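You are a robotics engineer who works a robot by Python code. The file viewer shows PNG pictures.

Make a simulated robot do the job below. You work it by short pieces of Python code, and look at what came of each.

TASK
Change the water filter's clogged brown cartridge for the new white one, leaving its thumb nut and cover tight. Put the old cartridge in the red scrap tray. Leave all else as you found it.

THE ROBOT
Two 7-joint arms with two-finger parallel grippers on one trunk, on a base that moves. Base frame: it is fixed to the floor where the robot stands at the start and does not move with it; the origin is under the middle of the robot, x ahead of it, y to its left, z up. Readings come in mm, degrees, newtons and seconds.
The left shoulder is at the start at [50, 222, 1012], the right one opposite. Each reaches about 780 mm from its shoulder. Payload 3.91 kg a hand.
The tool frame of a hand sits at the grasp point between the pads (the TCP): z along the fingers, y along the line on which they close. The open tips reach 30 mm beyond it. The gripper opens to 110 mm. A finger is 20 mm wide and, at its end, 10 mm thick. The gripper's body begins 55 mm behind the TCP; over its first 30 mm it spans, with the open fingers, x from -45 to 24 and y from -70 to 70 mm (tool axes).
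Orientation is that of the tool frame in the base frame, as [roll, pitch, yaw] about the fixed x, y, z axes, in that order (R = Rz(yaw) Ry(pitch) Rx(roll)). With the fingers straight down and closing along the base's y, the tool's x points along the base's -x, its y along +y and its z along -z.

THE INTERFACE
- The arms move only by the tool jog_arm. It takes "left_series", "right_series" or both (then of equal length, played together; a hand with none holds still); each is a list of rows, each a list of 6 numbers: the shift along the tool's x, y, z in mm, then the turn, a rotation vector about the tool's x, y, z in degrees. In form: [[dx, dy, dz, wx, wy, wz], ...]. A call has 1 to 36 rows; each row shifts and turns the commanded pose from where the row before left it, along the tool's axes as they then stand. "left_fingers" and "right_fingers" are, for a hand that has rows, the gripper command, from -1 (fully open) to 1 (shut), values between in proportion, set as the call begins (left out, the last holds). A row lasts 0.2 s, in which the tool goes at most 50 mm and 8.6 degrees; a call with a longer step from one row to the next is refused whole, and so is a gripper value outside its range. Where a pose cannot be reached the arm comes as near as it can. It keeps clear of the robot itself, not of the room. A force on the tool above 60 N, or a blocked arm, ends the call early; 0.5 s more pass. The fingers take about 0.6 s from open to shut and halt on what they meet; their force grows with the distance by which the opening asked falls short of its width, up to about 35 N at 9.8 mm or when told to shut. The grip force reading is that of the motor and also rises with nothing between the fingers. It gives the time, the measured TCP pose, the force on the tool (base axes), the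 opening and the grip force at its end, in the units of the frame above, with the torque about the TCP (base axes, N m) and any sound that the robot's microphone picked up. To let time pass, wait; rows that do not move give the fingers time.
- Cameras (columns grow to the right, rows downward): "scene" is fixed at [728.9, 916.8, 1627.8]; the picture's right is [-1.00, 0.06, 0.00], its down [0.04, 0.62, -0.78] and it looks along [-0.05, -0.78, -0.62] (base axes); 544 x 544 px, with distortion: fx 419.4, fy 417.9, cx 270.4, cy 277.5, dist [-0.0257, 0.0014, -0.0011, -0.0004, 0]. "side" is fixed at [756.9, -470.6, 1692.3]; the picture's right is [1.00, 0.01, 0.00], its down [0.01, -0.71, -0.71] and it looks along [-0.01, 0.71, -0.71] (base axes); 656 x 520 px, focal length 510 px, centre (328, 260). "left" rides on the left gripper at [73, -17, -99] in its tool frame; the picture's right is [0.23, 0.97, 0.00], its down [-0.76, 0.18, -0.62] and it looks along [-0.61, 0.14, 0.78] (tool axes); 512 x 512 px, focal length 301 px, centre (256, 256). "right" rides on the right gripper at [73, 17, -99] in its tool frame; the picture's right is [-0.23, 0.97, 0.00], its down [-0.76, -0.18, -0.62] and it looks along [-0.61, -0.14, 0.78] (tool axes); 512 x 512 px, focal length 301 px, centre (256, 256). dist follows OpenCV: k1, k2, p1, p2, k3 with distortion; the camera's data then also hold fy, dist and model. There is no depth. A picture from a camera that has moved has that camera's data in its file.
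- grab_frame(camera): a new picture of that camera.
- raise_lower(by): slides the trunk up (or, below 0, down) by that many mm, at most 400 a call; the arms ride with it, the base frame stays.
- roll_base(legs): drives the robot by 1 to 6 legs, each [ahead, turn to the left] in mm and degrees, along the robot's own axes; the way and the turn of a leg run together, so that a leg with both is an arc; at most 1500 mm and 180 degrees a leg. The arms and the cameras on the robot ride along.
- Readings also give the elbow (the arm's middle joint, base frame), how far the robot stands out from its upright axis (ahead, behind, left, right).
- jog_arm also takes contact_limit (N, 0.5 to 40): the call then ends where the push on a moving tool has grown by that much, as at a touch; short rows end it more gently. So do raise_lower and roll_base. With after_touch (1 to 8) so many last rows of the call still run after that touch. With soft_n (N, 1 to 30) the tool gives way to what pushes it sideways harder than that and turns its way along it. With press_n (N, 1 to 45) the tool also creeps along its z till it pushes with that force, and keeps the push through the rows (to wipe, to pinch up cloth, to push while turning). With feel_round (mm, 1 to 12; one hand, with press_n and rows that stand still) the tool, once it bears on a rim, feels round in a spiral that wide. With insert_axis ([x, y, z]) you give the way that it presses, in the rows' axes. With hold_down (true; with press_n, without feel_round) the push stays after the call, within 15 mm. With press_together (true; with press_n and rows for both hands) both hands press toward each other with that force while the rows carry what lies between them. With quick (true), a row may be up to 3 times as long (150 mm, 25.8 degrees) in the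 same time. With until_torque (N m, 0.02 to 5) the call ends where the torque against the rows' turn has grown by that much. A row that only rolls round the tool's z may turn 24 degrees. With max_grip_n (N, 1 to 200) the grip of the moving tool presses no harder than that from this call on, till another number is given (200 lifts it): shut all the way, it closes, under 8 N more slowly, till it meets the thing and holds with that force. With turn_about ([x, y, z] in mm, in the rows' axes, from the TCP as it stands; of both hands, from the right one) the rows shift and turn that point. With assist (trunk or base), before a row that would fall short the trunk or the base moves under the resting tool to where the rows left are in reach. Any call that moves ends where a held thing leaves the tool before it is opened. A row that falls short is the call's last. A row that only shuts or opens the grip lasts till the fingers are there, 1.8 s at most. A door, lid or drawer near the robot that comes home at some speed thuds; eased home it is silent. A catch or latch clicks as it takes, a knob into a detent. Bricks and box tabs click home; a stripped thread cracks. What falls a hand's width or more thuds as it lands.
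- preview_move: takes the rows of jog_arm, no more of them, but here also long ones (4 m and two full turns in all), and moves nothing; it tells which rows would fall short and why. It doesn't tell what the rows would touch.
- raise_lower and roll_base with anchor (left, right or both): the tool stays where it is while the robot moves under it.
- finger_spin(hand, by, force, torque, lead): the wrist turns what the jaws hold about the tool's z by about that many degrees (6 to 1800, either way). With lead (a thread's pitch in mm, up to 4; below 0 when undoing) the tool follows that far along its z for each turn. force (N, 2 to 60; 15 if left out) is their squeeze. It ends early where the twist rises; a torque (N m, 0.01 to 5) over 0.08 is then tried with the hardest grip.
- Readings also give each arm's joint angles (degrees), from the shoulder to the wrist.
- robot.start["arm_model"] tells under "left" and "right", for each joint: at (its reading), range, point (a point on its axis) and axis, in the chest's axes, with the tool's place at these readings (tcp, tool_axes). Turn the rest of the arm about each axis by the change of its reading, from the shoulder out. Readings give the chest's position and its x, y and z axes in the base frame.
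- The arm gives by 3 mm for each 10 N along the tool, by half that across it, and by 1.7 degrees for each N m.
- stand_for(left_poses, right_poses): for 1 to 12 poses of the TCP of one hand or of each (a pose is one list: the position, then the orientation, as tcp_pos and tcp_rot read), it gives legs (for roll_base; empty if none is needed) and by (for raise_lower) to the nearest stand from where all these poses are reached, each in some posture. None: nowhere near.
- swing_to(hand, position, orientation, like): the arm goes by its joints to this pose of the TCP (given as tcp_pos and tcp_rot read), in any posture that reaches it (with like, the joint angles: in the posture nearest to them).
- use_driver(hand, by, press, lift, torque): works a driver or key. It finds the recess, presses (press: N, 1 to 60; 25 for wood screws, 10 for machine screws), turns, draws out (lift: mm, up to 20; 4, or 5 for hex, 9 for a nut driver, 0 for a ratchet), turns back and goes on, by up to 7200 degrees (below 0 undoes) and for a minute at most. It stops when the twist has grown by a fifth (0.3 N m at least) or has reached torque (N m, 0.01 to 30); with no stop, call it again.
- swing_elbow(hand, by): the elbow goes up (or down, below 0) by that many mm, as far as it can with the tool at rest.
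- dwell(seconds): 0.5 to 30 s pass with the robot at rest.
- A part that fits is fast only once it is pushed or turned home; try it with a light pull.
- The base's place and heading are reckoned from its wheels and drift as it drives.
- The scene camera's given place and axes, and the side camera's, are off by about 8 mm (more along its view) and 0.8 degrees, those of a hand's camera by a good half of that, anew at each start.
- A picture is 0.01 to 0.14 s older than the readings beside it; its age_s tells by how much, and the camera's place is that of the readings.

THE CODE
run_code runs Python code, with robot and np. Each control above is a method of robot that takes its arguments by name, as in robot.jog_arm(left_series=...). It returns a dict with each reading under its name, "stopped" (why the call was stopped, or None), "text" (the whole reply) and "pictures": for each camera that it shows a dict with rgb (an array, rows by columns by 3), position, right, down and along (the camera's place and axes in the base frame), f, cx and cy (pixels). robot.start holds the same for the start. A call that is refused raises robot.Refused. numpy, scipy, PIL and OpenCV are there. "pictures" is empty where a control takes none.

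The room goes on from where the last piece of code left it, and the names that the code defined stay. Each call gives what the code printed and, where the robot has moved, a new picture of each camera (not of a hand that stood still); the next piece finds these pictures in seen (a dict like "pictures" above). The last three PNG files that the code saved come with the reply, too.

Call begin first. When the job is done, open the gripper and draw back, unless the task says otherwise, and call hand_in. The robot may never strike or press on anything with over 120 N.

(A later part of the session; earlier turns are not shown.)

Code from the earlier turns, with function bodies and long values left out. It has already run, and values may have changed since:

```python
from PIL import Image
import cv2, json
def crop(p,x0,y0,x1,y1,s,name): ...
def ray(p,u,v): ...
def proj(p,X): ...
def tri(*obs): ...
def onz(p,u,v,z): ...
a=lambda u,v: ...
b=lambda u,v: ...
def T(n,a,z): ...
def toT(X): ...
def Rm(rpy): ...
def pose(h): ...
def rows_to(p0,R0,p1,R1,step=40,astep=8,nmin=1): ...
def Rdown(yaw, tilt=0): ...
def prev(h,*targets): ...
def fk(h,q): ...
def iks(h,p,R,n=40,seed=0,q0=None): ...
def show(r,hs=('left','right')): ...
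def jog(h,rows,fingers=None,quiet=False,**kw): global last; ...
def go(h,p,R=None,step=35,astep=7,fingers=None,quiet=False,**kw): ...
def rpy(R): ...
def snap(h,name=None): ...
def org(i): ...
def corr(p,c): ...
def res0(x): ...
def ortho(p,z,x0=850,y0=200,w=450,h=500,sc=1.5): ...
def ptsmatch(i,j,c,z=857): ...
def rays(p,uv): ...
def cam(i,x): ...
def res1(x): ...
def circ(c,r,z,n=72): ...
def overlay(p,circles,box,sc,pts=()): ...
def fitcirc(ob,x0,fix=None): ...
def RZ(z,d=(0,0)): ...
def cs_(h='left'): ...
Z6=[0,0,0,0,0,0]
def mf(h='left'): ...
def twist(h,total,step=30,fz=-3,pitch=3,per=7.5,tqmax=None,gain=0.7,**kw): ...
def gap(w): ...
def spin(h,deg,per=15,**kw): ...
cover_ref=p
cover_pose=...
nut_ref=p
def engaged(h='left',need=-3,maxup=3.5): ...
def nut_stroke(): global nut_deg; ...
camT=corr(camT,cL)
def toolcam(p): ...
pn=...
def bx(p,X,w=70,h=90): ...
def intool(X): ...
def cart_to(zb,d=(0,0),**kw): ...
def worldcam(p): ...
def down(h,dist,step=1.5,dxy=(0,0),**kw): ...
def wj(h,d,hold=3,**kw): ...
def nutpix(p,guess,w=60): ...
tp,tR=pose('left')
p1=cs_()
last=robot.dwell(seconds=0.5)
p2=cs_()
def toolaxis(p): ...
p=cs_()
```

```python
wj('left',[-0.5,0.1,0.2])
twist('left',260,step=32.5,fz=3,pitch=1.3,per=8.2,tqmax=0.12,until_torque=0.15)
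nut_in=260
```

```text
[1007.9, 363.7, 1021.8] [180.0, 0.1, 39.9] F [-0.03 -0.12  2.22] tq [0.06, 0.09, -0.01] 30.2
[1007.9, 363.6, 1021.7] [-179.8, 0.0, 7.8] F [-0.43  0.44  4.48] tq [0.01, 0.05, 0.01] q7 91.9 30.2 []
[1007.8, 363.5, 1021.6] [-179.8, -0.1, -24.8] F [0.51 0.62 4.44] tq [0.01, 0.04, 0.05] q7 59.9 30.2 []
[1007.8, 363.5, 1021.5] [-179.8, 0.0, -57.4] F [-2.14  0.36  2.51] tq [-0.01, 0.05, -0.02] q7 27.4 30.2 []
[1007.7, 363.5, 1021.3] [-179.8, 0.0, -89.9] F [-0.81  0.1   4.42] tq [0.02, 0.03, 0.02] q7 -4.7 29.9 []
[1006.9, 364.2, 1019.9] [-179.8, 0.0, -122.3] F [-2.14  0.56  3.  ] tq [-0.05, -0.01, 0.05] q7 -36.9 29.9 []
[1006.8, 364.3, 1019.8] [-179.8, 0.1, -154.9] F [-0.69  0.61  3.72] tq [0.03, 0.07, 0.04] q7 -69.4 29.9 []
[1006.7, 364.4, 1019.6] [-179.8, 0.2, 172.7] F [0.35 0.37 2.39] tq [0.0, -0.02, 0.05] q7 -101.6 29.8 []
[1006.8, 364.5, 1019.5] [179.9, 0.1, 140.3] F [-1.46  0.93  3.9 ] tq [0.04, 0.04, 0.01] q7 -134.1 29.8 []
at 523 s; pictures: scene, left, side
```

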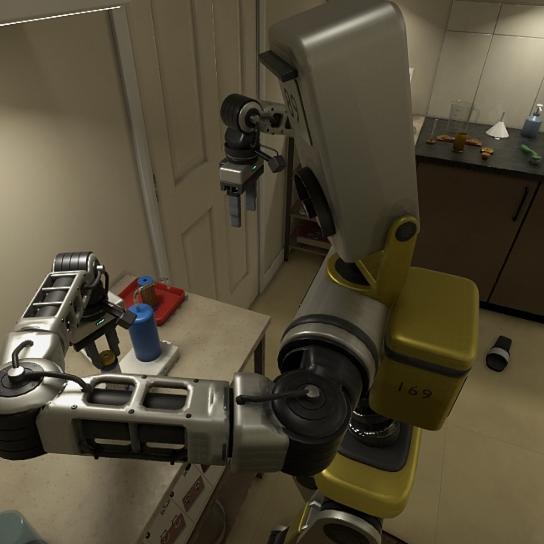

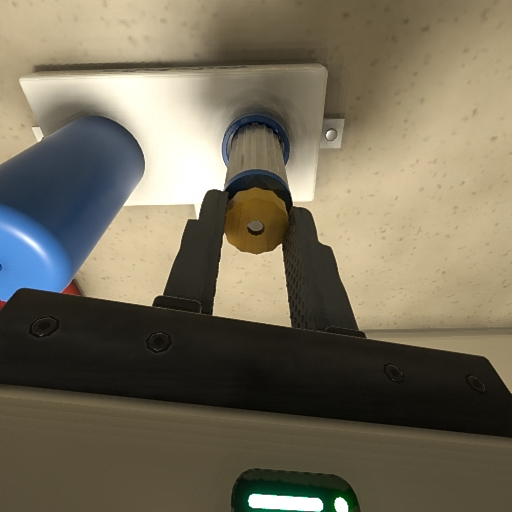

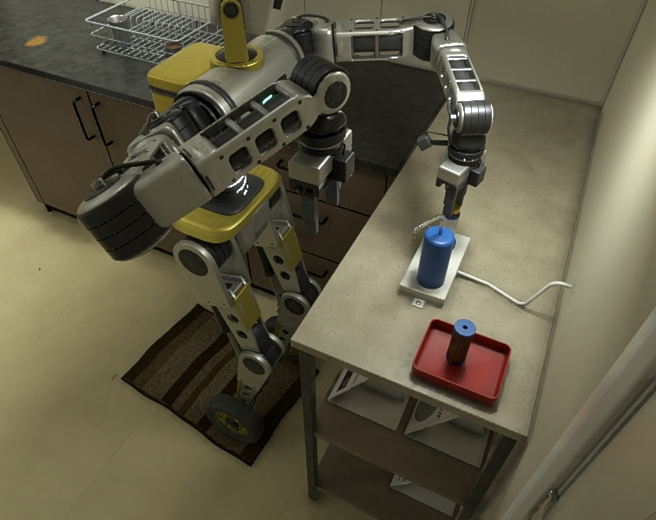

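```python
ok=engaged(need=-3,maxup=5);print('engaged',ok,last['left_tcp_pos'],mf())
def rewind_to(yaw_target,z,g,d=(0,0)):
    jog('left',[Z6]*3,fingers=gap(g),quiet=True)
    yaw=(last['left_tcp_rot'][2]-180+70)%360-70
    spin('left',yaw-yaw_target,per=20,quiet=True)
    go('left',RZ(z,d),Rdown(yaw_target),quiet=True)
    jog('left',[Z6]*5,fingers=1,quiet=True);print('grip',last['left_tcp_pos'],last['left_tcp_rot'],last['left_finger_gap'],mf())
if ok:
    wj('left',[0,0,-1.0])
    for i in range(2):
        rewind_to(230,1021.0-1.3*nut_in/360,50,(0.2,-0.4))
        twist('left',270,step=45,fz=2,pitch=1.3,per=11.25,tqmax=0.12,until_torque=0.15);nut_in+=270
        if last['stopped'] or abs(last['left_ft_torque'][2])>0.12:break
```

```text
engaged True [1006.8, 364.5, 1019.5] [-0.89 -0.32 -5.64]
[1006.8, 364.5, 1019.5] [179.9, 0.1, 140.4] F [-0.73  0.47 -3.49] tq [0.03, 0.05, -0.05] 29.8
grip [1008.0, 364.4, 1021.2] [-180.0, 0.0, 49.8] 29.4 [ 0.01 -0.45  0.13]
[1007.7, 364.9, 1021.1] [-180.0, 0.0, 5.0] F [ 0.38 -0.01  0.03] tq [0.02, -0.01, 0.01] q7 89.4 29.4 []
[1007.3, 365.3, 1020.4] [-180.0, 0.1, -40.2] F [0.13 2.87 0.51] tq [-0.03, 0.01, 0.02] q7 44.5 29.4 []
[1007.8, 365.3, 1020.0] [179.8, 0.3, -84.9] F [-0.28  2.48  1.95] tq [-0.01, 0.1, 0.01] q7 0.0 29.4 []
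[1007.9, 365.1, 1019.9] [-180.0, 0.1, -130.2] F [ 2.94 -0.31  1.17] tq [0.02, -0.01, -0.01] q7 -44.8 29.3 []
[1008.0, 364.8, 1019.8] [-180.0, 0.2, -175.4] F [0.86 0.38 2.64] tq [0.04, -0.01, 0.03] q7 -89.8 29.5 []
[1007.7, 364.8, 1019.6] [-179.9, 0.2, 140.1] F [-0.49 -1.77  0.32] tq [-0.01, -0.01, -0.01] q7 -134.2 29.2 []
grip [1005.8, 363.5, 1020.6] [-179.9, 0.0, 49.9] 28.9 [-0.86  0.27 -0.04]
[1005.8, 363.6, 1020.2] [-179.9, 0.1, 4.6] F [-2.97  2.58  0.18] tq [-0.18, -0.03, 0.03] q7 89.5 28.9 []
[1006.1, 364.5, 1020.8] [179.9, 0.3, -40.2] F [-2.45  3.47 -0.21] tq [-0.2, 0.02, -0.01] q7 44.9 29.0 []
[1007.5, 366.0, 1020.3] [179.9, 0.3, -85.3] F [0.39 3.89 2.11] tq [0.13, -0.06, 0.03] q7 0.1 29.0 []
[1008.6, 365.3, 1020.1] [-179.9, 0.2, -130.0] F [3.54 2.99 1.86] tq [0.13, -0.06, 0.0] q7 -44.4 29.0 []
[1009.5, 364.7, 1020.5] [-179.9, 0.3, -175.3] F [ 3.89 -0.93  1.57] tq [0.03, -0.04, 0.02] q7 -89.7 29.0 []
[1009.2, 363.5, 1020.5] [-179.9, 0.2, 139.6] F [ 2.98 -2.95  0.85] tq [0.04, -0.1, 0.02] q7 -134.6 29.0 []
at 559 s; pictures: scene, side
```

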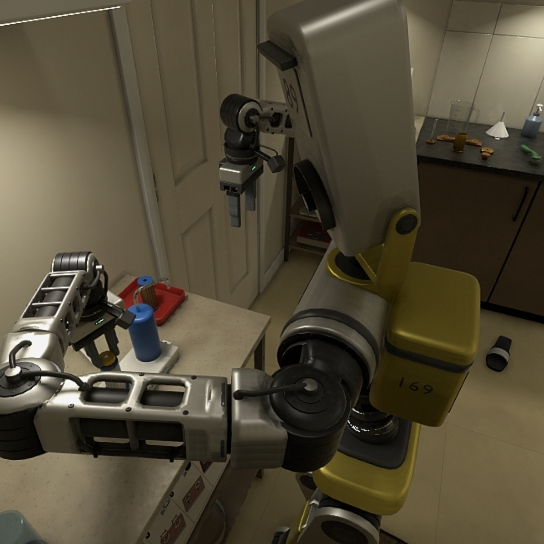

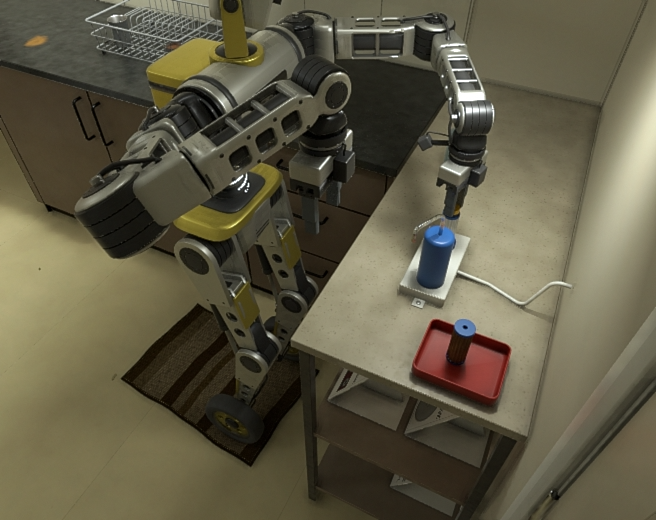

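```python
def ymask_c(p):
    I=p['rgb'][170:275,205:310];hsv=cv2.cvtColor(I,cv2.COLOR_RGB2HSV)
    m=((hsv[...,1]>150)&(hsv[...,0]>12)&(hsv[...,0]<32)&(hsv[...,2]>35)).astype(np.uint8)
    m=cv2.morphologyEx(m,cv2.MORPH_OPEN,np.ones((3,3)))
    c=max(cv2.findContours(m,cv2.RETR_EXTERNAL,cv2.CHAIN_APPROX_NONE)[0],key=cv2.contourArea);Mo=cv2.moments(cv2.convexHull(c))
    return np.array([205+Mo['m10']/Mo['m00'],170+Mo['m01']/Mo['m00']]),Mo['m00']
cref,aref=ymask_c(pn);print(cref,aref)
J=np.array([proj(camT,[1,0,22])-proj(camT,[0,0,22]),proj(camT,[0,1,22])-proj(camT,[0,0,22])]).T
def rewind_nut(yaw_target,z):
    jog('left',[Z6]*3,fingers=gap(50),quiet=True)
    yaw=(last['left_tcp_rot'][2]-180+70)%360-70
    spin('left',yaw-yaw_target,per=20,quiet=True)
    go('left',RZ(z),Rdown(yaw_target),quiet=True)
    jog('left',[Z6]*2,quiet=True)
    for it in range(2):
        p=cs_();c,a=ymask_c(p);d=np.linalg.solve(J,c-cref);dz=np.clip(p['tcp'][2]-z,-2,2)
        print('off',d,dz,a)
        if np.abs(d).max()<0.7 or np.abs(d).max()>4 or abs(a/aref-1)>0.15:break
        jog('left',[[float(d[0]),float(d[1]),0,0,0,0]]+[Z6]*2,quiet=True)
    jog('left',[Z6]*5,fingers=1,quiet=True);print('grip',last['left_tcp_pos'],last['left_tcp_rot'],last['left_finger_gap'],mf())
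    return p
for i in range(2):
    p=rewind_nut(230,1021.0-1.3*nut_in/360)
    twist('left',270,step=45,fz=2,pitch=1.3,per=9,tqmax=0.12,until_torque=0.15);nut_in+=270
    if last['stopped'] or abs(last['left_ft_torque'][2])>0.12:break
Image.fromarray(overlay(toolcam(p),[circ((0,0),15.7,18.5)],(176,140,336,300),5,[[0,0,18.5]])).save('a.png')
```

```text
[256.17 220.16] 3542.5
off [ 1.34 -0.06] 1.988888888888937 3301.5
off [ 0.04 -0.28] 1.488888888888937 3253.5
grip [1007.2, 364.3, 1019.4] [-179.9, -0.2, 49.7] 28.6 [-0.05 -0.44  0.22]
[1006.7, 364.9, 1019.4] [-180.0, -0.2, 5.0] F [ 2.43 -0.44  2.15] tq [0.03, 0.01, 0.05] q7 90.6 28.6 []
[1006.6, 364.7, 1019.3] [-179.8, -0.4, -40.4] F [ 0.95 -2.7   2.04] tq [0.04, 0.04, 0.06] q7 45.4 28.6 []
[1006.4, 364.5, 1019.1] [180.0, -0.2, -85.1] F [ 0.13 -0.78  0.64] tq [-0.29, 0.09, -0.02] q7 0.6 28.6 []
[1006.2, 364.6, 1019.0] [179.9, -0.1, -130.3] F [-2.49 -2.41  0.08] tq [-0.01, -0.02, 0.05] q7 -44.7 28.6 []
[1008.3, 364.6, 1017.6] [179.9, -0.1, -175.2] F [-2.45  0.47  2.59] tq [0.03, -0.02, 0.0] q7 -89.4 28.6 []
[1008.4, 364.9, 1017.4] [179.8, -0.1, 139.6] F [0.09 0.21 2.8 ] tq [0.0, -0.01, 0.02] q7 -134.5 28.6 []
off [ 0.12 -0.82] -0.23611111111108585 3373.0
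off [0.17 0.59] 0.06388888888898236 3376.0
grip [1006.9, 364.4, 1015.8] [179.6, 0.1, 49.9] 28.8 [ 1.92 -0.49  0.09]
[1006.8, 364.8, 1015.6] [179.6, 0.0, 4.9] F [ 3.15 -0.21  0.23] tq [0.0, 0.01, -0.01] q7 90.8 28.8 []
[1007.2, 365.3, 1015.6] [179.7, 0.0, -40.2] F [0.27 0.28 0.14] tq [-0.03, 0.05, -0.05] q7 45.5 28.8 []
[1007.5, 365.4, 1015.4] [179.7, -0.2, -85.0] F [2.59 1.68 2.32] tq [0.0, 0.03, 0.04] q7 0.7 28.8 []
[1008.0, 364.5, 1017.5] [179.8, -0.1, -130.2] F [ 2.51 -0.21  0.51] tq [0.01, 0.04, 0.03] q7 -44.6 28.8 []
[1008.2, 364.1, 1017.3] [179.8, -0.3, -175.0] F [ 2.99 -1.38  2.53] tq [0.27, 0.0, 0.03] q7 -89.4 28.8 []
[1007.6, 365.1, 1015.4] [179.8, 0.0, 139.7] F [ 0.65 -0.77  2.32] tq [0.25, 0.0, -0.02] q7 -134.5 28.8 []
at 594 s; pictures: scene, left, side, a.png
```

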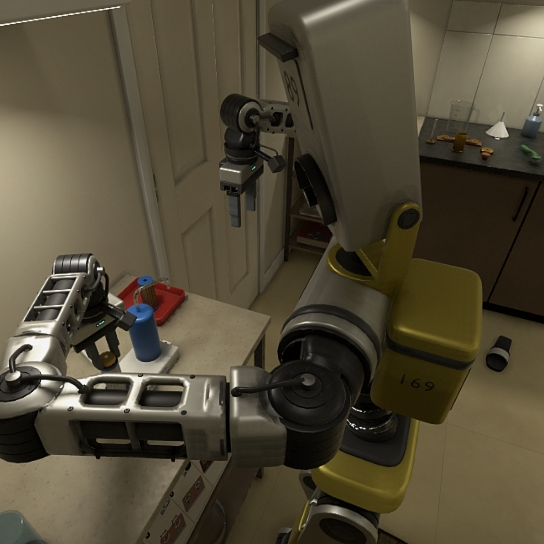

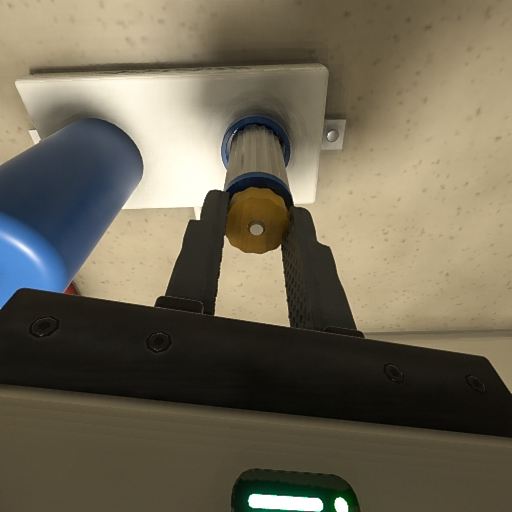

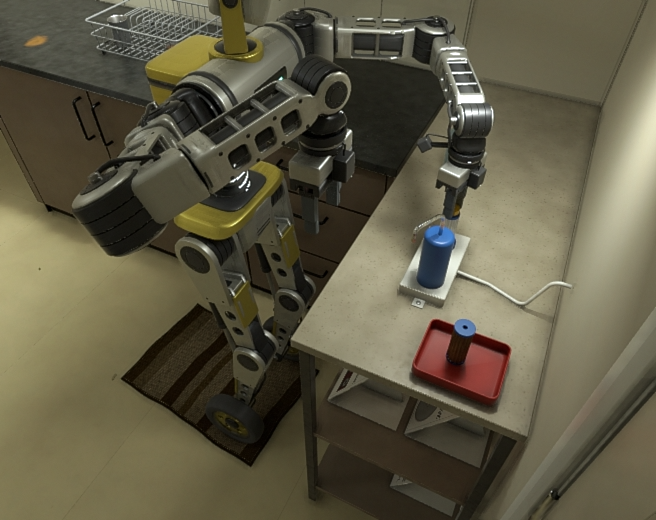

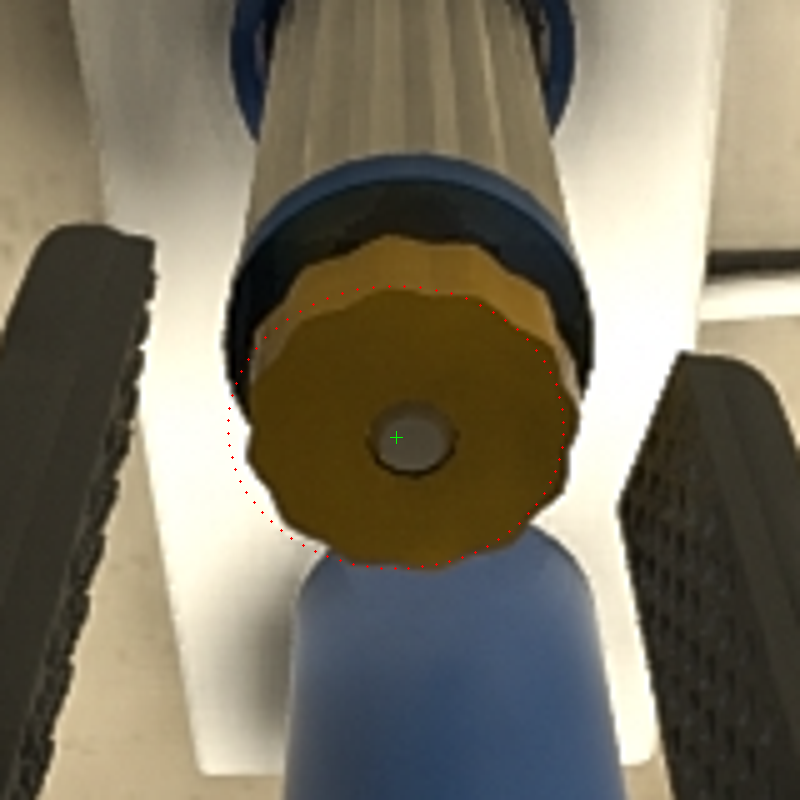

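```python
def tq(h='left',n=4):
    global last
    v=[last[h+'_ft_torque'][2]]
    for i in range(n-1):
        last=jog(h,[Z6]*2,quiet=True);v.append(last[h+'_ft_torque'][2])
    return float(np.mean(v))
p=rewind_nut(200,1015.8)
tot=0
for k in range(24):
    t=tq() if k else 0
    if k: print('   deg',tot,'tq',round(t,3))
    if t>0.16:break
    st=10 if t<0.06 else 5
    twist('left',st,step=st,fz=1,pitch=1.3,per=3.4,until_torque=0.2);tot+=st
    if last['stopped']:break
```

```text
off [-0.78  0.67] 0.5 3328.5
off [-0.21 -0.33] 0.3000000000000682 3351.0
grip [1008.1, 363.4, 1016.1] [-180.0, 0.3, 20.2] 31.0 [-0.08  0.01 -0.12]
[1008.1, 363.4, 1016.1] [-180.0, 0.2, 10.2] F [2.62 0.09 0.31] tq [-0.02, 0.01, 0.01] q7 95.9 31.0 []
   deg 10 tq 0.0
[1008.1, 363.3, 1016.0] [180.0, 0.1, 0.1] F [ 0.11 -0.16  0.16] tq [0.0, 0.01, -0.02] q7 85.8 31.0 []
   deg 20 tq -0.022
[1008.1, 363.3, 1016.0] [179.9, 0.2, -9.7] F [-0.31  0.07  2.45] tq [0.02, 0.03, 0.02] q7 75.9 31.0 []
   deg 30 tq 0.013
[1008.0, 363.3, 1016.0] [-180.0, 0.3, -19.8] F [ 0.32 -0.39  0.14] tq [-0.03, -0.03, 0.0] q7 65.9 31.0 []
   deg 40 tq -0.015
[1008.0, 363.3, 1015.9] [-179.9, 0.3, -29.9] F [0.13 0.23 2.78] tq [0.02, 0.02, 0.01] q7 55.8 31.0 []
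   deg 50 tq 0.01
[1008.0, 363.4, 1015.9] [-179.9, 0.0, -39.8] F [0.01 0.04 0.17] tq [0.03, -0.03, -0.01] q7 46.0 31.0 []
   deg 60 tq -0.015
[1008.0, 363.4, 1015.8] [-180.0, 0.1, -49.8] F [-0.31  0.06  0.29] tq [-0.02, -0.02, -0.02] q7 36.0 31.0 []
   deg 70 tq -0.003
[1008.0, 363.4, 1015.8] [180.0, -0.1, -60.0] F [ 2.76 -0.27  2.66] tq [-0.03, 0.05, 0.04] q7 25.9 31.0 []
   deg 80 tq 0.008
[1008.0, 363.4, 1015.8] [179.9, 0.0, -69.7] F [0.7  0.15 0.56] tq [0.01, -0.03, 0.04] q7 16.1 30.6 []
   deg 90 tq 0.022
[1008.0, 363.4, 1015.8] [180.0, 0.0, -79.6] F [ 0.02  0.08 -0.28] tq [0.01, -0.02, 0.05] q7 6.2 30.6 []
   deg 100 tq 0.05
[1008.0, 363.4, 1015.8] [179.9, 0.0, -89.7] F [0.58 0.22 2.94] tq [0.0, 0.0, 0.09] q7 -3.9 30.6 []
   deg 110 tq 0.058
[1008.1, 363.4, 1015.8] [179.9, -0.1, -99.7] F [ 0.14 -0.01 -0.09] tq [0.01, -0.01, 0.07] q7 -13.9 30.6 []
   deg 120 tq 0.062
[1008.1, 363.4, 1015.7] [179.9, -0.1, -104.7] F [0.55 0.29 0.14] tq [-0.02, -0.01, 0.13] q7 -18.9 30.6 []
   deg 125 tq 0.078
[1008.1, 363.4, 1015.7] [179.9, -0.1, -109.6] F [0.11 0.2  2.55] tq [-0.01, 0.05, 0.1] q7 -24.0 30.6 []
   deg 130 tq 0.09
[1008.1, 363.4, 1015.7] [179.8, -0.1, -114.7] F [0.59 0.2  2.83] tq [-0.01, -0.02, 0.14] q7 -29.0 30.6 []
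   deg 135 tq 0.1
[1008.1, 363.4, 1015.7] [179.8, -0.1, -119.7] F [ 0.33  0.21 -0.17] tq [0.02, -0.02, 0.11] q7 -34.0 30.6 []
   deg 140 tq 0.075
[1008.2, 363.4, 1015.7] [179.8, -0.1, -124.6] F [ 0.05  0.07 -0.29] tq [-0.01, -0.08, 0.04] q7 -38.9 30.2 []
   deg 145 tq 0.048
[1008.2, 363.4, 1015.7] [179.8, 0.0, -134.7] F [-0.35 -0.18 -0.16] tq [0.08, 0.08, 0.1] q7 -49.0 28.9 []
   deg 155 tq 0.068
t=656.5 stopped=stopped in row 2 (left hand): the torque grew by the amount asked; the commanded pose is now the measured one
 left pos [1008.2, 363.4, 1015.7] T[ 198.33  348.91 1015.7 ] rot [179.9, 0.0, -136.3] F [-0.6, 1.9, 0.7] tq [0.01, -0.01, -0.22] gap 28.9 gf 28.9 q [88.0, 26.4, -92.2, 87.2, -91.6, 86.9, -50.5]
 left joints allow a turn about the tool's z of: [120.0, -220.0] | stops so far: 2 | stopped in row 2 (left hand): the torque grew by the amount asked; the commanded pose is now the measured one
[1008.2, 363.4, 1015.7] [179.9, 0.0, -136.3] F [-0.6  1.9  0.7] tq [0.01, -0.01, -0.22] q7 -50.5 28.9 []
at 656 s; pictures: scene, left, side
```

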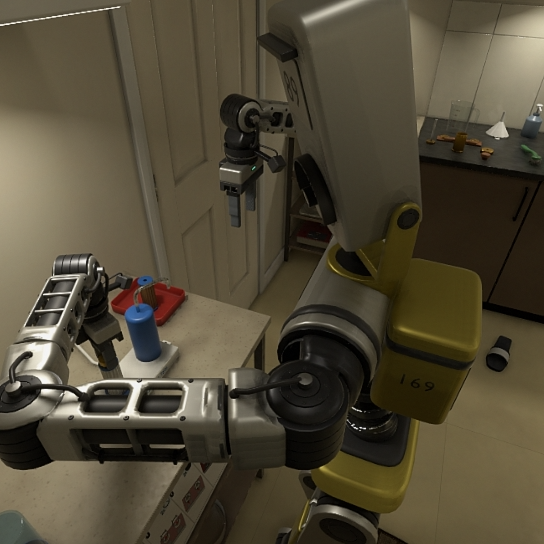

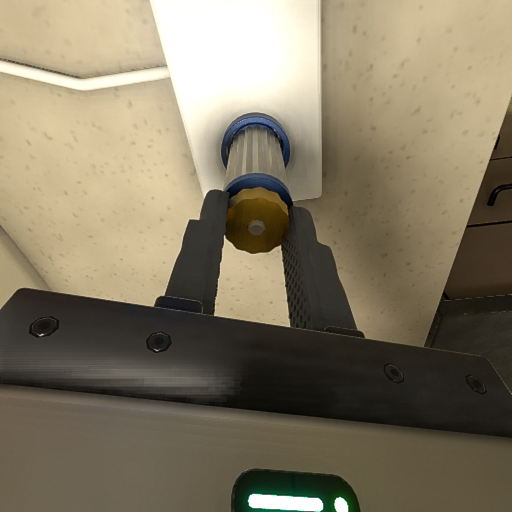

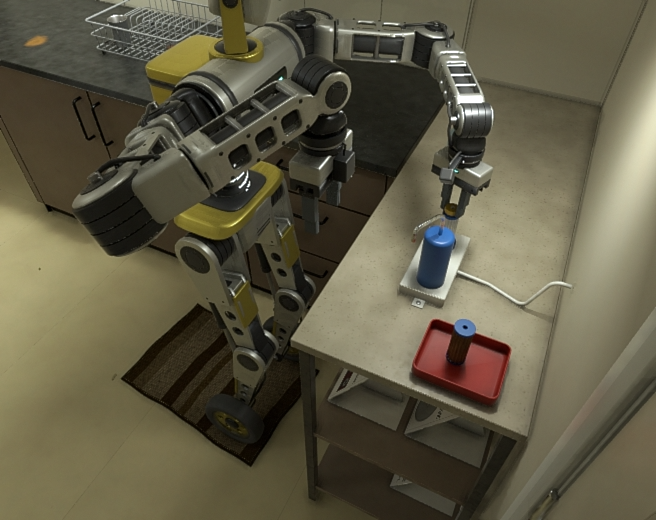

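```python
print(last['text'])
jog('left',[Z6]*4,fingers=1)
for k in range(10):
    r=jog('left',[[0,0,0,0,0,0.4]]*2+[Z6]*2,quiet=True)
    t=tq(n=3);print(r['left_tcp_rot'],r['left_joint angles'][6],r['left_finger_gap'],r['left_finger_force'],round(t,3),[l for l in r['text'].split('\n') if 'sound' in l])
    if t>0.24:break
```

```text
time_s: 656.5
left_tcp_pos: [1008.2, 363.4, 1015.7]
left_tcp_rot: [179.9, 0.0, -136.3]
left_wrist_force: [-0.6, 1.9, 0.7]
left_ft_torque: [0.01, -0.01, -0.22]
left_finger_gap: 28.9
left_finger_force: 28.9
left_joint angles: [88.0, 26.4, -92.2, 87.2, -91.6, 86.9, -50.5]
left_elbow: [966.1, 649.8, 1225.1]
right_tcp_pos: [735.4, 128.6, 1199.0]
right_tcp_rot: [179.8, 0.2, 155.2]
right_wrist_force: [0.7, -0.4, 0.3]
right_ft_torque: [-0.01, 0.04, 0.01]
right_finger_gap: 65.4
right_finger_force: 0.0
right_joint angles: [118.3, 61.1, -89.3, 121.0, -64.7, 103.9, -116.9]
right_elbow: [507.2, -27.0, 1309.3]
left joints allow a turn about the tool's z of: [120.0, -220.0]
trunk travel left (down, up): [-475.0, 7.0]
robot x, y, heading: [531.5, 481.7, -24.8]
stands out: [543.0, 293.0, 398.0, 534.0]
chest position: [530.4, 479.6, 1232.5]
chest axes: [[0.9076, -0.4199, 0.0], [0.4199, 0.9076, 0.0], [0.0, 0.0, 1.0]]
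stops so far: 2
stopped in row 2 (left hand): the torque grew by the amount asked; the commanded pose is now the measured one
t=657.3 stopped=None
 left pos [1008.2, 363.4, 1015.7] T[ 198.33  348.91 1015.7 ] rot [179.7, 0.0, -136.1] F [-0.6, -0.4, 0.1] tq [-0.04, -0.06, -0.03] gap 28.9 gf 29.3 q [88.0, 26.4, -92.2, 87.1, -91.5, 86.9, -50.3]
 left_mean force: [0.63, -0.08, 0.01] | right_mean force: [-0.08, 0.16, 0.03] | left joints allow a turn about the tool's z of: [120.0, -220.0] | stops so far: 2
[179.8, -0.1, -136.1] -50.5 28.9 29.1 0.107 []
[179.9, -0.1, -137.1] -51.4 28.8 28.3 0.127 []
[180.0, -0.1, -138.0] -52.3 28.8 28.7 0.12 []
[179.9, -0.1, -138.5] -52.8 28.8 28.9 0.133 []
[180.0, -0.1, -139.4] -53.6 28.8 29.0 0.137 []
[-180.0, -0.2, -140.2] -54.6 28.8 28.9 0.097 []
[179.9, -0.1, -140.8] -55.1 28.8 28.8 0.147 []
[179.9, -0.1, -141.8] -56.2 28.8 28.6 0.103 []
[180.0, -0.2, -142.4] -56.7 28.8 29.0 0.163 []
[-180.0, -0.1, -143.6] -57.8 28.8 29.2 0.137 []
at 676 s; pictures: scene, left, side
```

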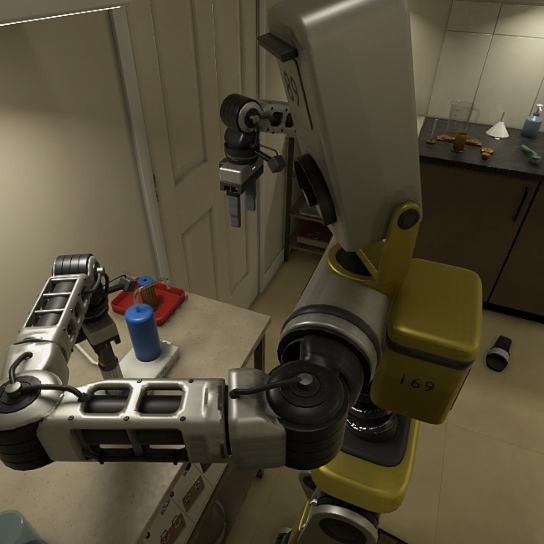

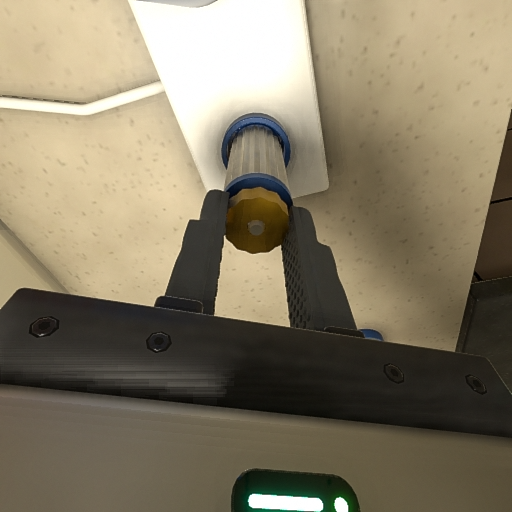

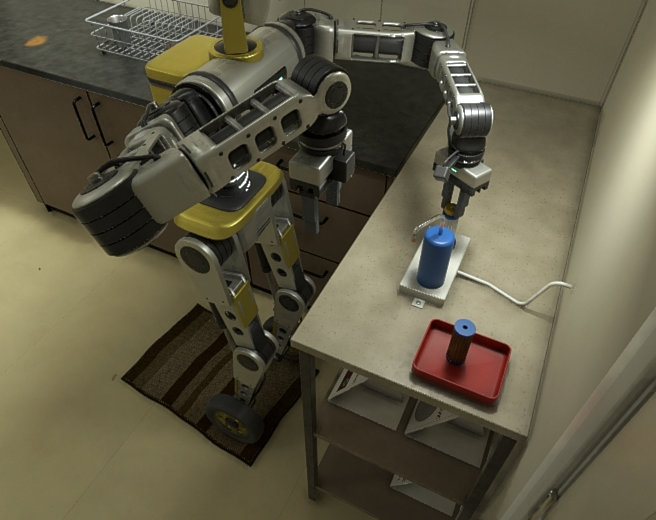

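```python
pA=cs_()
for k in range(16):
    r=jog('left',[[0,0,0,0,0,0.5]]*4+[Z6]*1,quiet=True)
    t=tq(n=3);print(r['left_tcp_rot'],r['left_joint angles'][6],r['left_finger_gap'],r['left_finger_force'],round(t,3),[l for l in r['text'].split('\n') if 'sound' in l])
    if t>0.22:break
pB=cs_()
Image.fromarray(np.concatenate([overlay(toolcam(q),[],(196,150,316,270),5) for q in (nut_ref,pA,pB)],1)).save('a.png')
```

```text
[-179.9, -0.1, -145.1] -59.3 28.8 28.6 0.163 []
[-179.8, -0.1, -147.2] -61.3 28.8 28.4 0.217 []
[-180.0, 0.2, -149.0] -63.3 28.8 28.8 0.217 []
[180.0, 0.1, -151.2] -65.4 28.8 28.7 0.143 []
[180.0, 0.0, -153.4] -67.6 28.8 28.4 0.2 []
[-179.9, 0.1, -155.1] -69.2 28.8 28.2 0.217 []
[-179.8, -0.1, -157.0] -71.2 28.8 28.9 0.157 []
[-179.8, 0.0, -159.1] -73.1 28.8 28.5 0.177 []
[-180.0, -0.2, -161.3] -75.4 28.8 28.8 0.18 []
[-179.8, -0.1, -163.0] -77.2 28.8 28.6 0.193 []
[180.0, -0.1, -165.1] -79.3 28.8 28.7 0.23 []
at 700 s; pictures: scene, left, side, a.png
```

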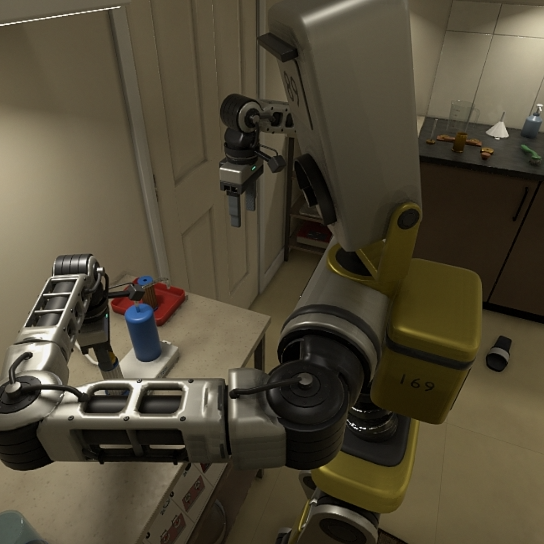

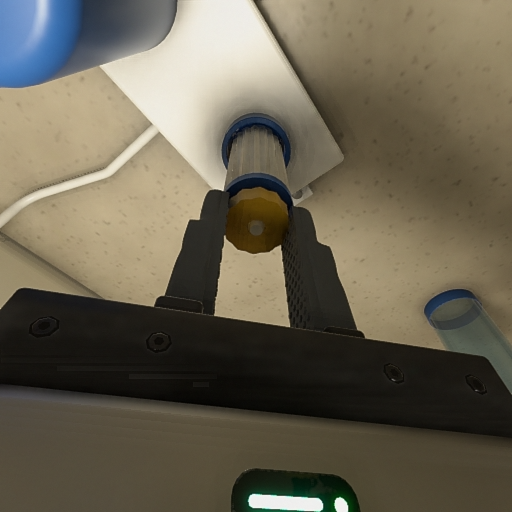

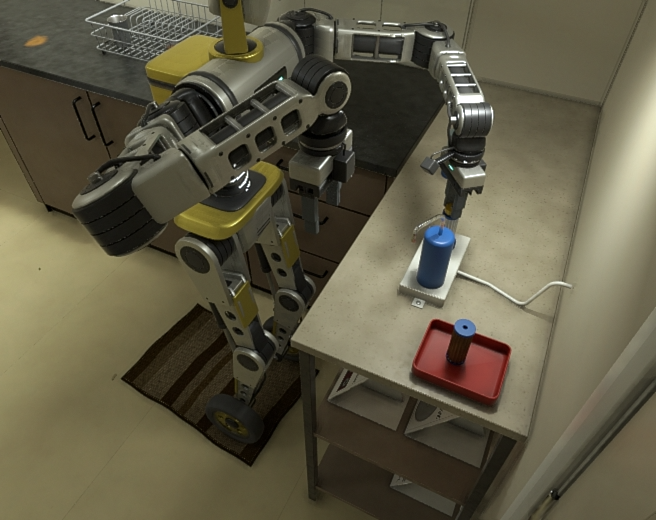

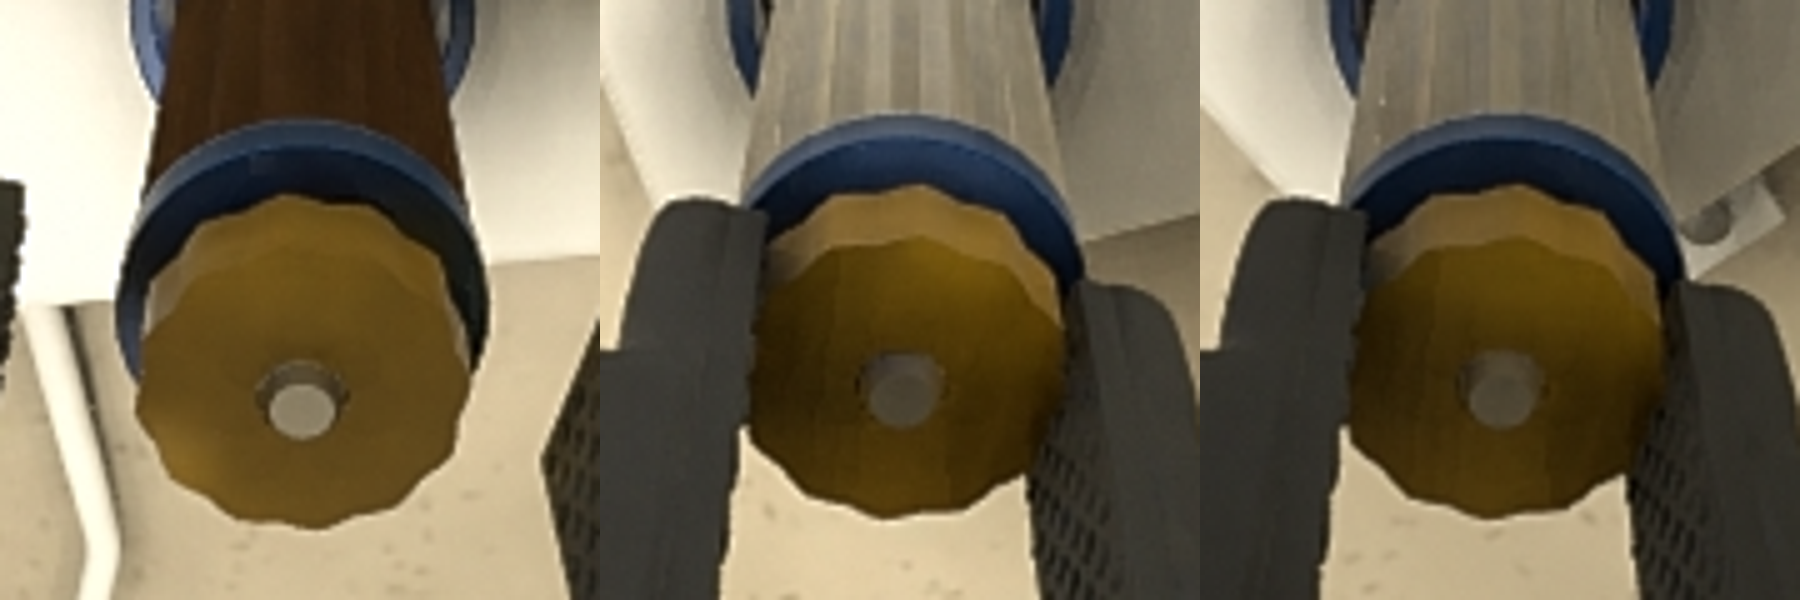

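```python
jog('left',[[0,0,0,0,0,-0.3]]+[Z6]*3,fingers=gap(55),quiet=True)
go('left',RZ(1085),step=15,quiet=True)
cp,cR=cover_pose
go('left',np.r_[cp[:2],1085],Rdown(120),step=25,fingers=gap(95),quiet=True)
go('left',np.r_[cp[:2],1040],Rdown(120),step=15,quiet=True)
last=robot.dwell(seconds=0.5);p=cs_();show(last,('left',))
Image.fromarray(overlay(worldcam(p),[circ(cp,28.5,986),circ(cp,30,862)],(156,60,356,290),4)).save('a.png')
```

```text
t=707.8 stopped=None
 left pos [1081.1, 674.5, 1039.9] T[ 132.92  661.67 1039.9 ] rot [179.9, 0.1, -59.6] F [-0.3, 0.3, -0.5] tq [-0.01, -0.03, 0.01] gap 95.0 gf 0.1 q [91.8, 74.8, -88.8, 98.6, -89.2, 93.0, -11.0]
 left_mean force: [-0.13, -0.07, 0.29] | right_mean force: [-0.01, 0.43, 0.2] | stops so far: 2
at 708 s; pictures: scene, left, side, a.png
```

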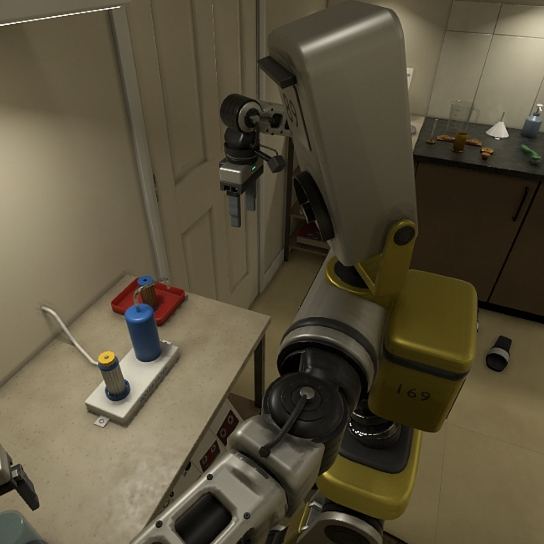

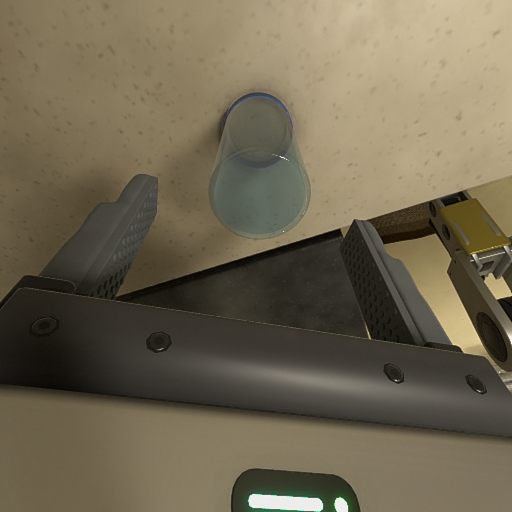

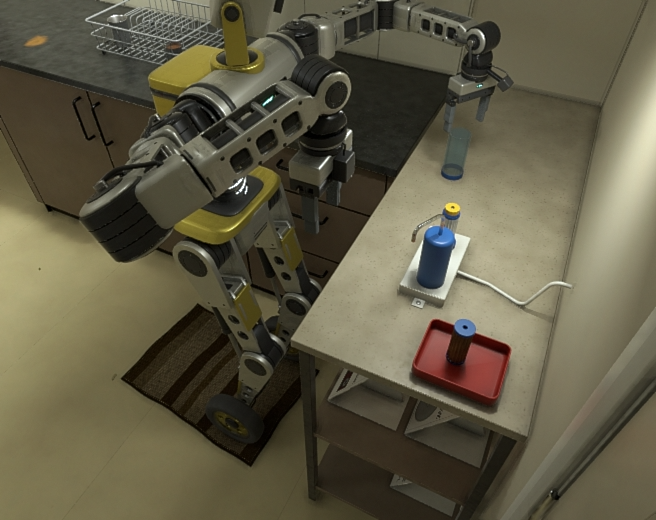

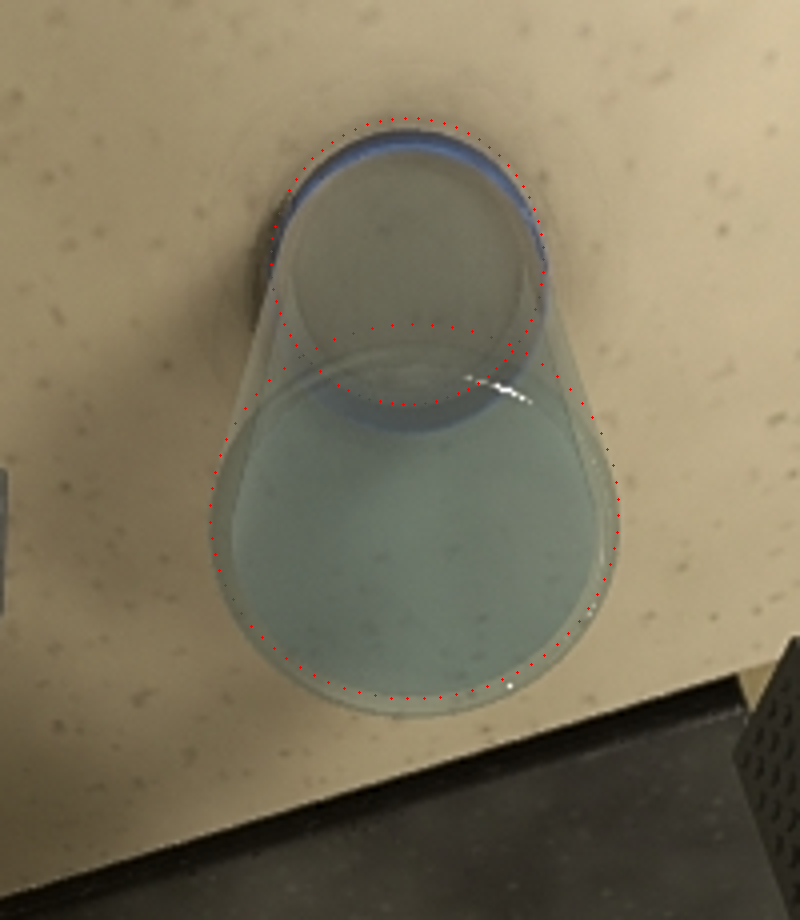

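```python
cc=cp[:2]+2.5*np.array([np.cos(np.radians(120)),np.sin(np.radians(120))])
go('left',np.r_[cc,965],Rdown(120),step=8,contact_limit=3)
last=robot.dwell(seconds=0.5);p=cs_()
cov=lambda:[circ((0,0),28.5,-21.3),circ((0,0),29.5,103)]
Image.fromarray(np.concatenate([overlay(toolcam(q),cov(),(166,100,346,340),4.5) for q in (cover_ref,p)],1)).save('a.png')
```

```text
t=711.3 stopped=None
 left pos [1076.6, 675.7, 964.7] T[128.34 660.85 964.7 ] rot [180.0, 0.3, -60.1] F [0.4, -0.3, -0.4] tq [0.0, -0.01, -0.01] gap 95.0 gf 0.0 q [82.9, 74.6, -92.1, 98.5, -93.3, 81.6, -11.1]
 left joints allow a turn about the tool's z of: [160.0, -180.0] | stops so far: 2
at 712 s; pictures: scene, left, side, a.png
```

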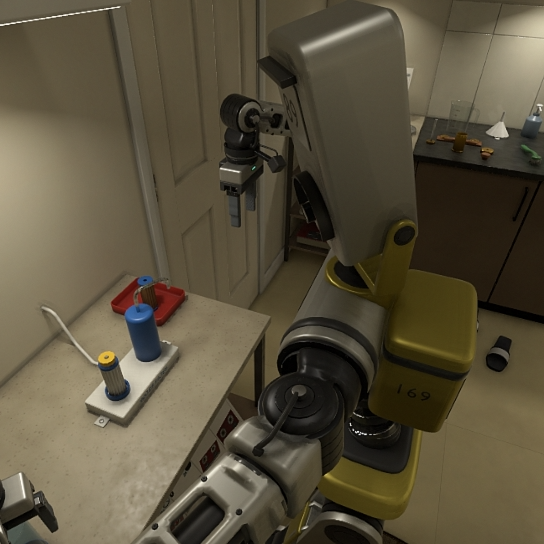

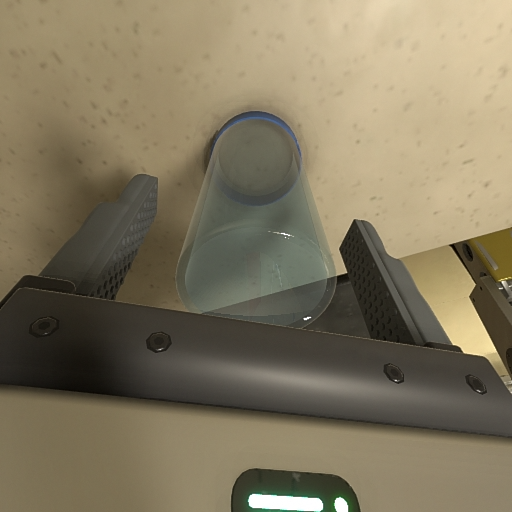

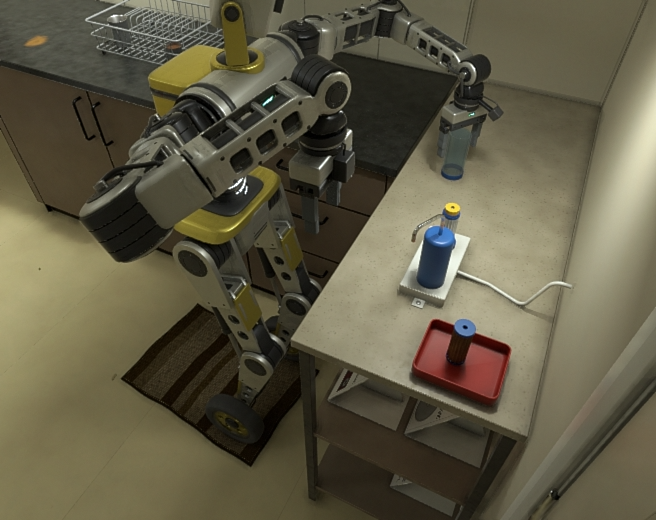

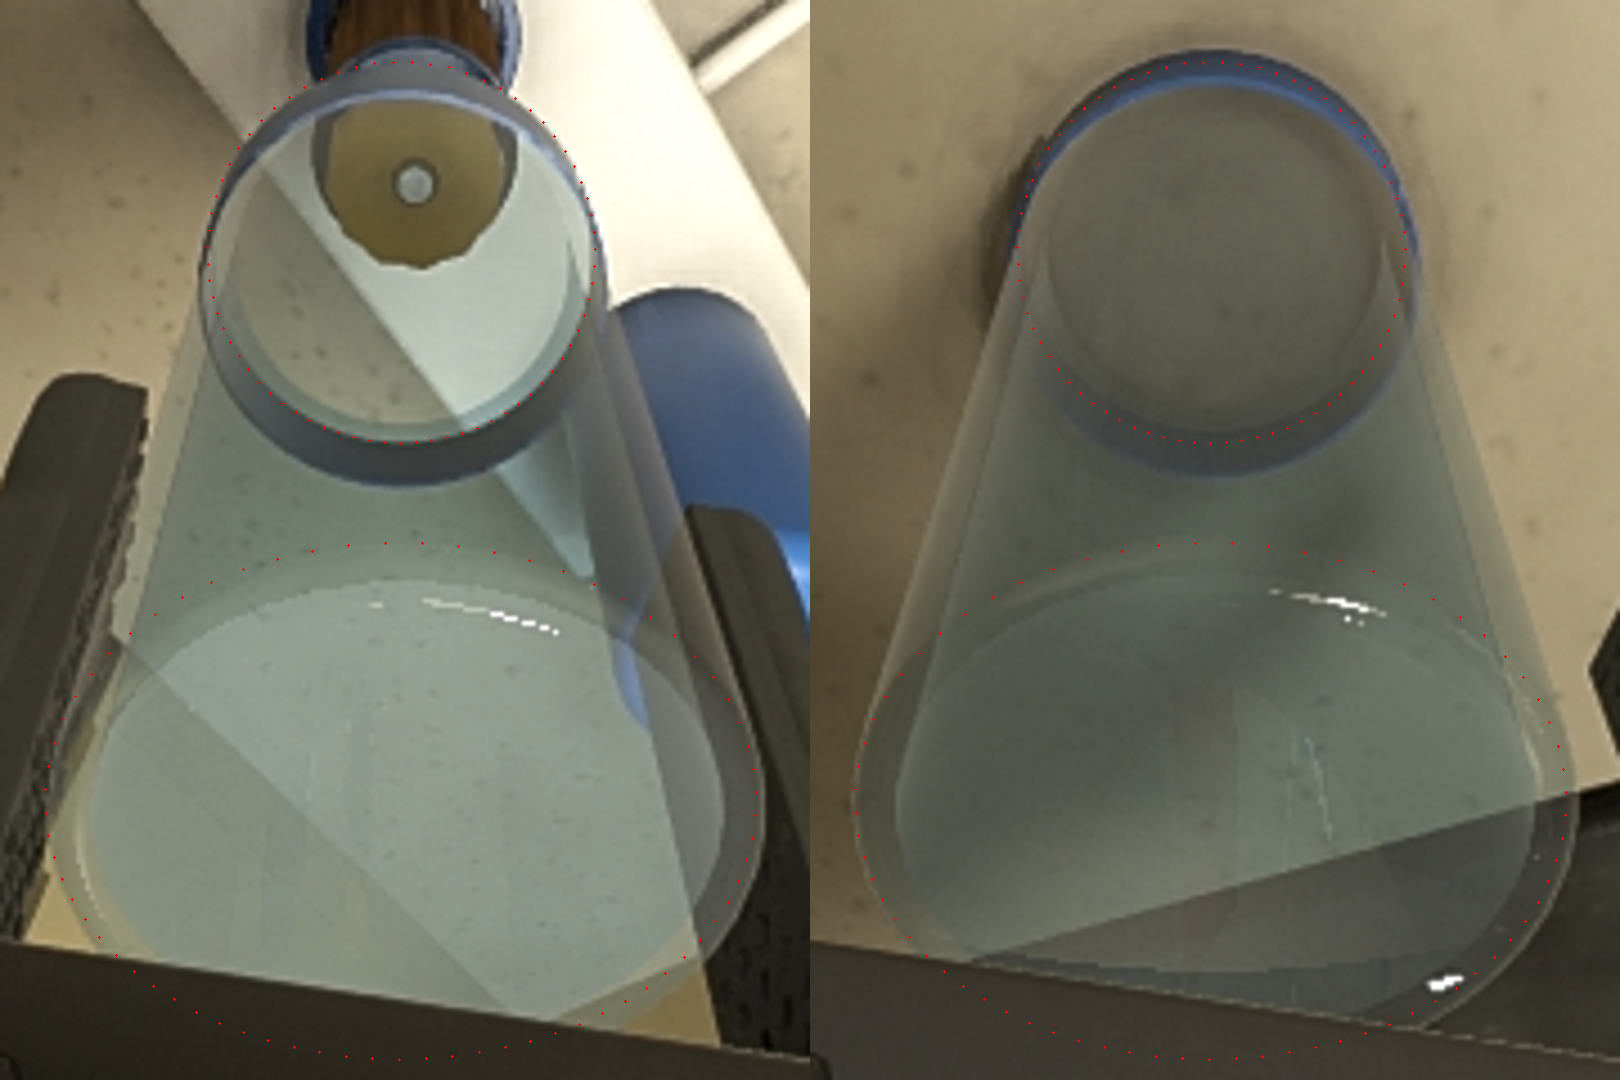

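```python
tp,tR=pose('left')
go('left',tp+tR@[1.4,0,0]+[0,0,0.5],Rdown(120),quiet=True)
jog('left',[Z6]*8,fingers=1,max_grip_n=200)
p1=cs_();cgp,cgR=pose('left')
down('left',-30,8,quiet=True)
go('left',np.r_[cc,1145],step=20)
p2=cs_()
Image.fromarray(np.concatenate([overlay(toolcam(q),cov(),(166,100,346,340),4.5) for q in (p1,p2)],1)).save('a.png')
```

```text
t=714.5 stopped=None
 left pos [1077.6, 673.8, 965.6] T[130.04 659.55 965.6 ] rot [-179.7, 0.0, -60.0] F [-0.5, 0.3, 0.3] tq [0.01, 0.02, -0.01] gap 57.6 gf 34.8 q [82.8, 74.4, -91.9, 98.5, -93.5, 81.4, -10.9]
 left_mean force: [0.05, 0.28, 0.12] | right_mean force: [-0.05, 0.01, 0.03] | left joints allow a turn about the tool's z of: [160.0, -180.0] | stops so far: 2
t=717.6 stopped=None
 left pos [1079.9, 676.4, 1144.3] T[ 131.03  662.88 1144.3 ] rot [-179.8, 0.0, -60.0] F [0.6, -0.1, -1.2] tq [-0.04, 0.0, 0.0] gap 57.6 gf 34.3 q [99.0, 71.9, -78.8, 94.7, -85.6, 109.3, -11.6]
 left joints allow a turn about the tool's z of: [160.0, -180.0] | stops so far: 2
at 718 s; pictures: scene, left, side, a.png
```

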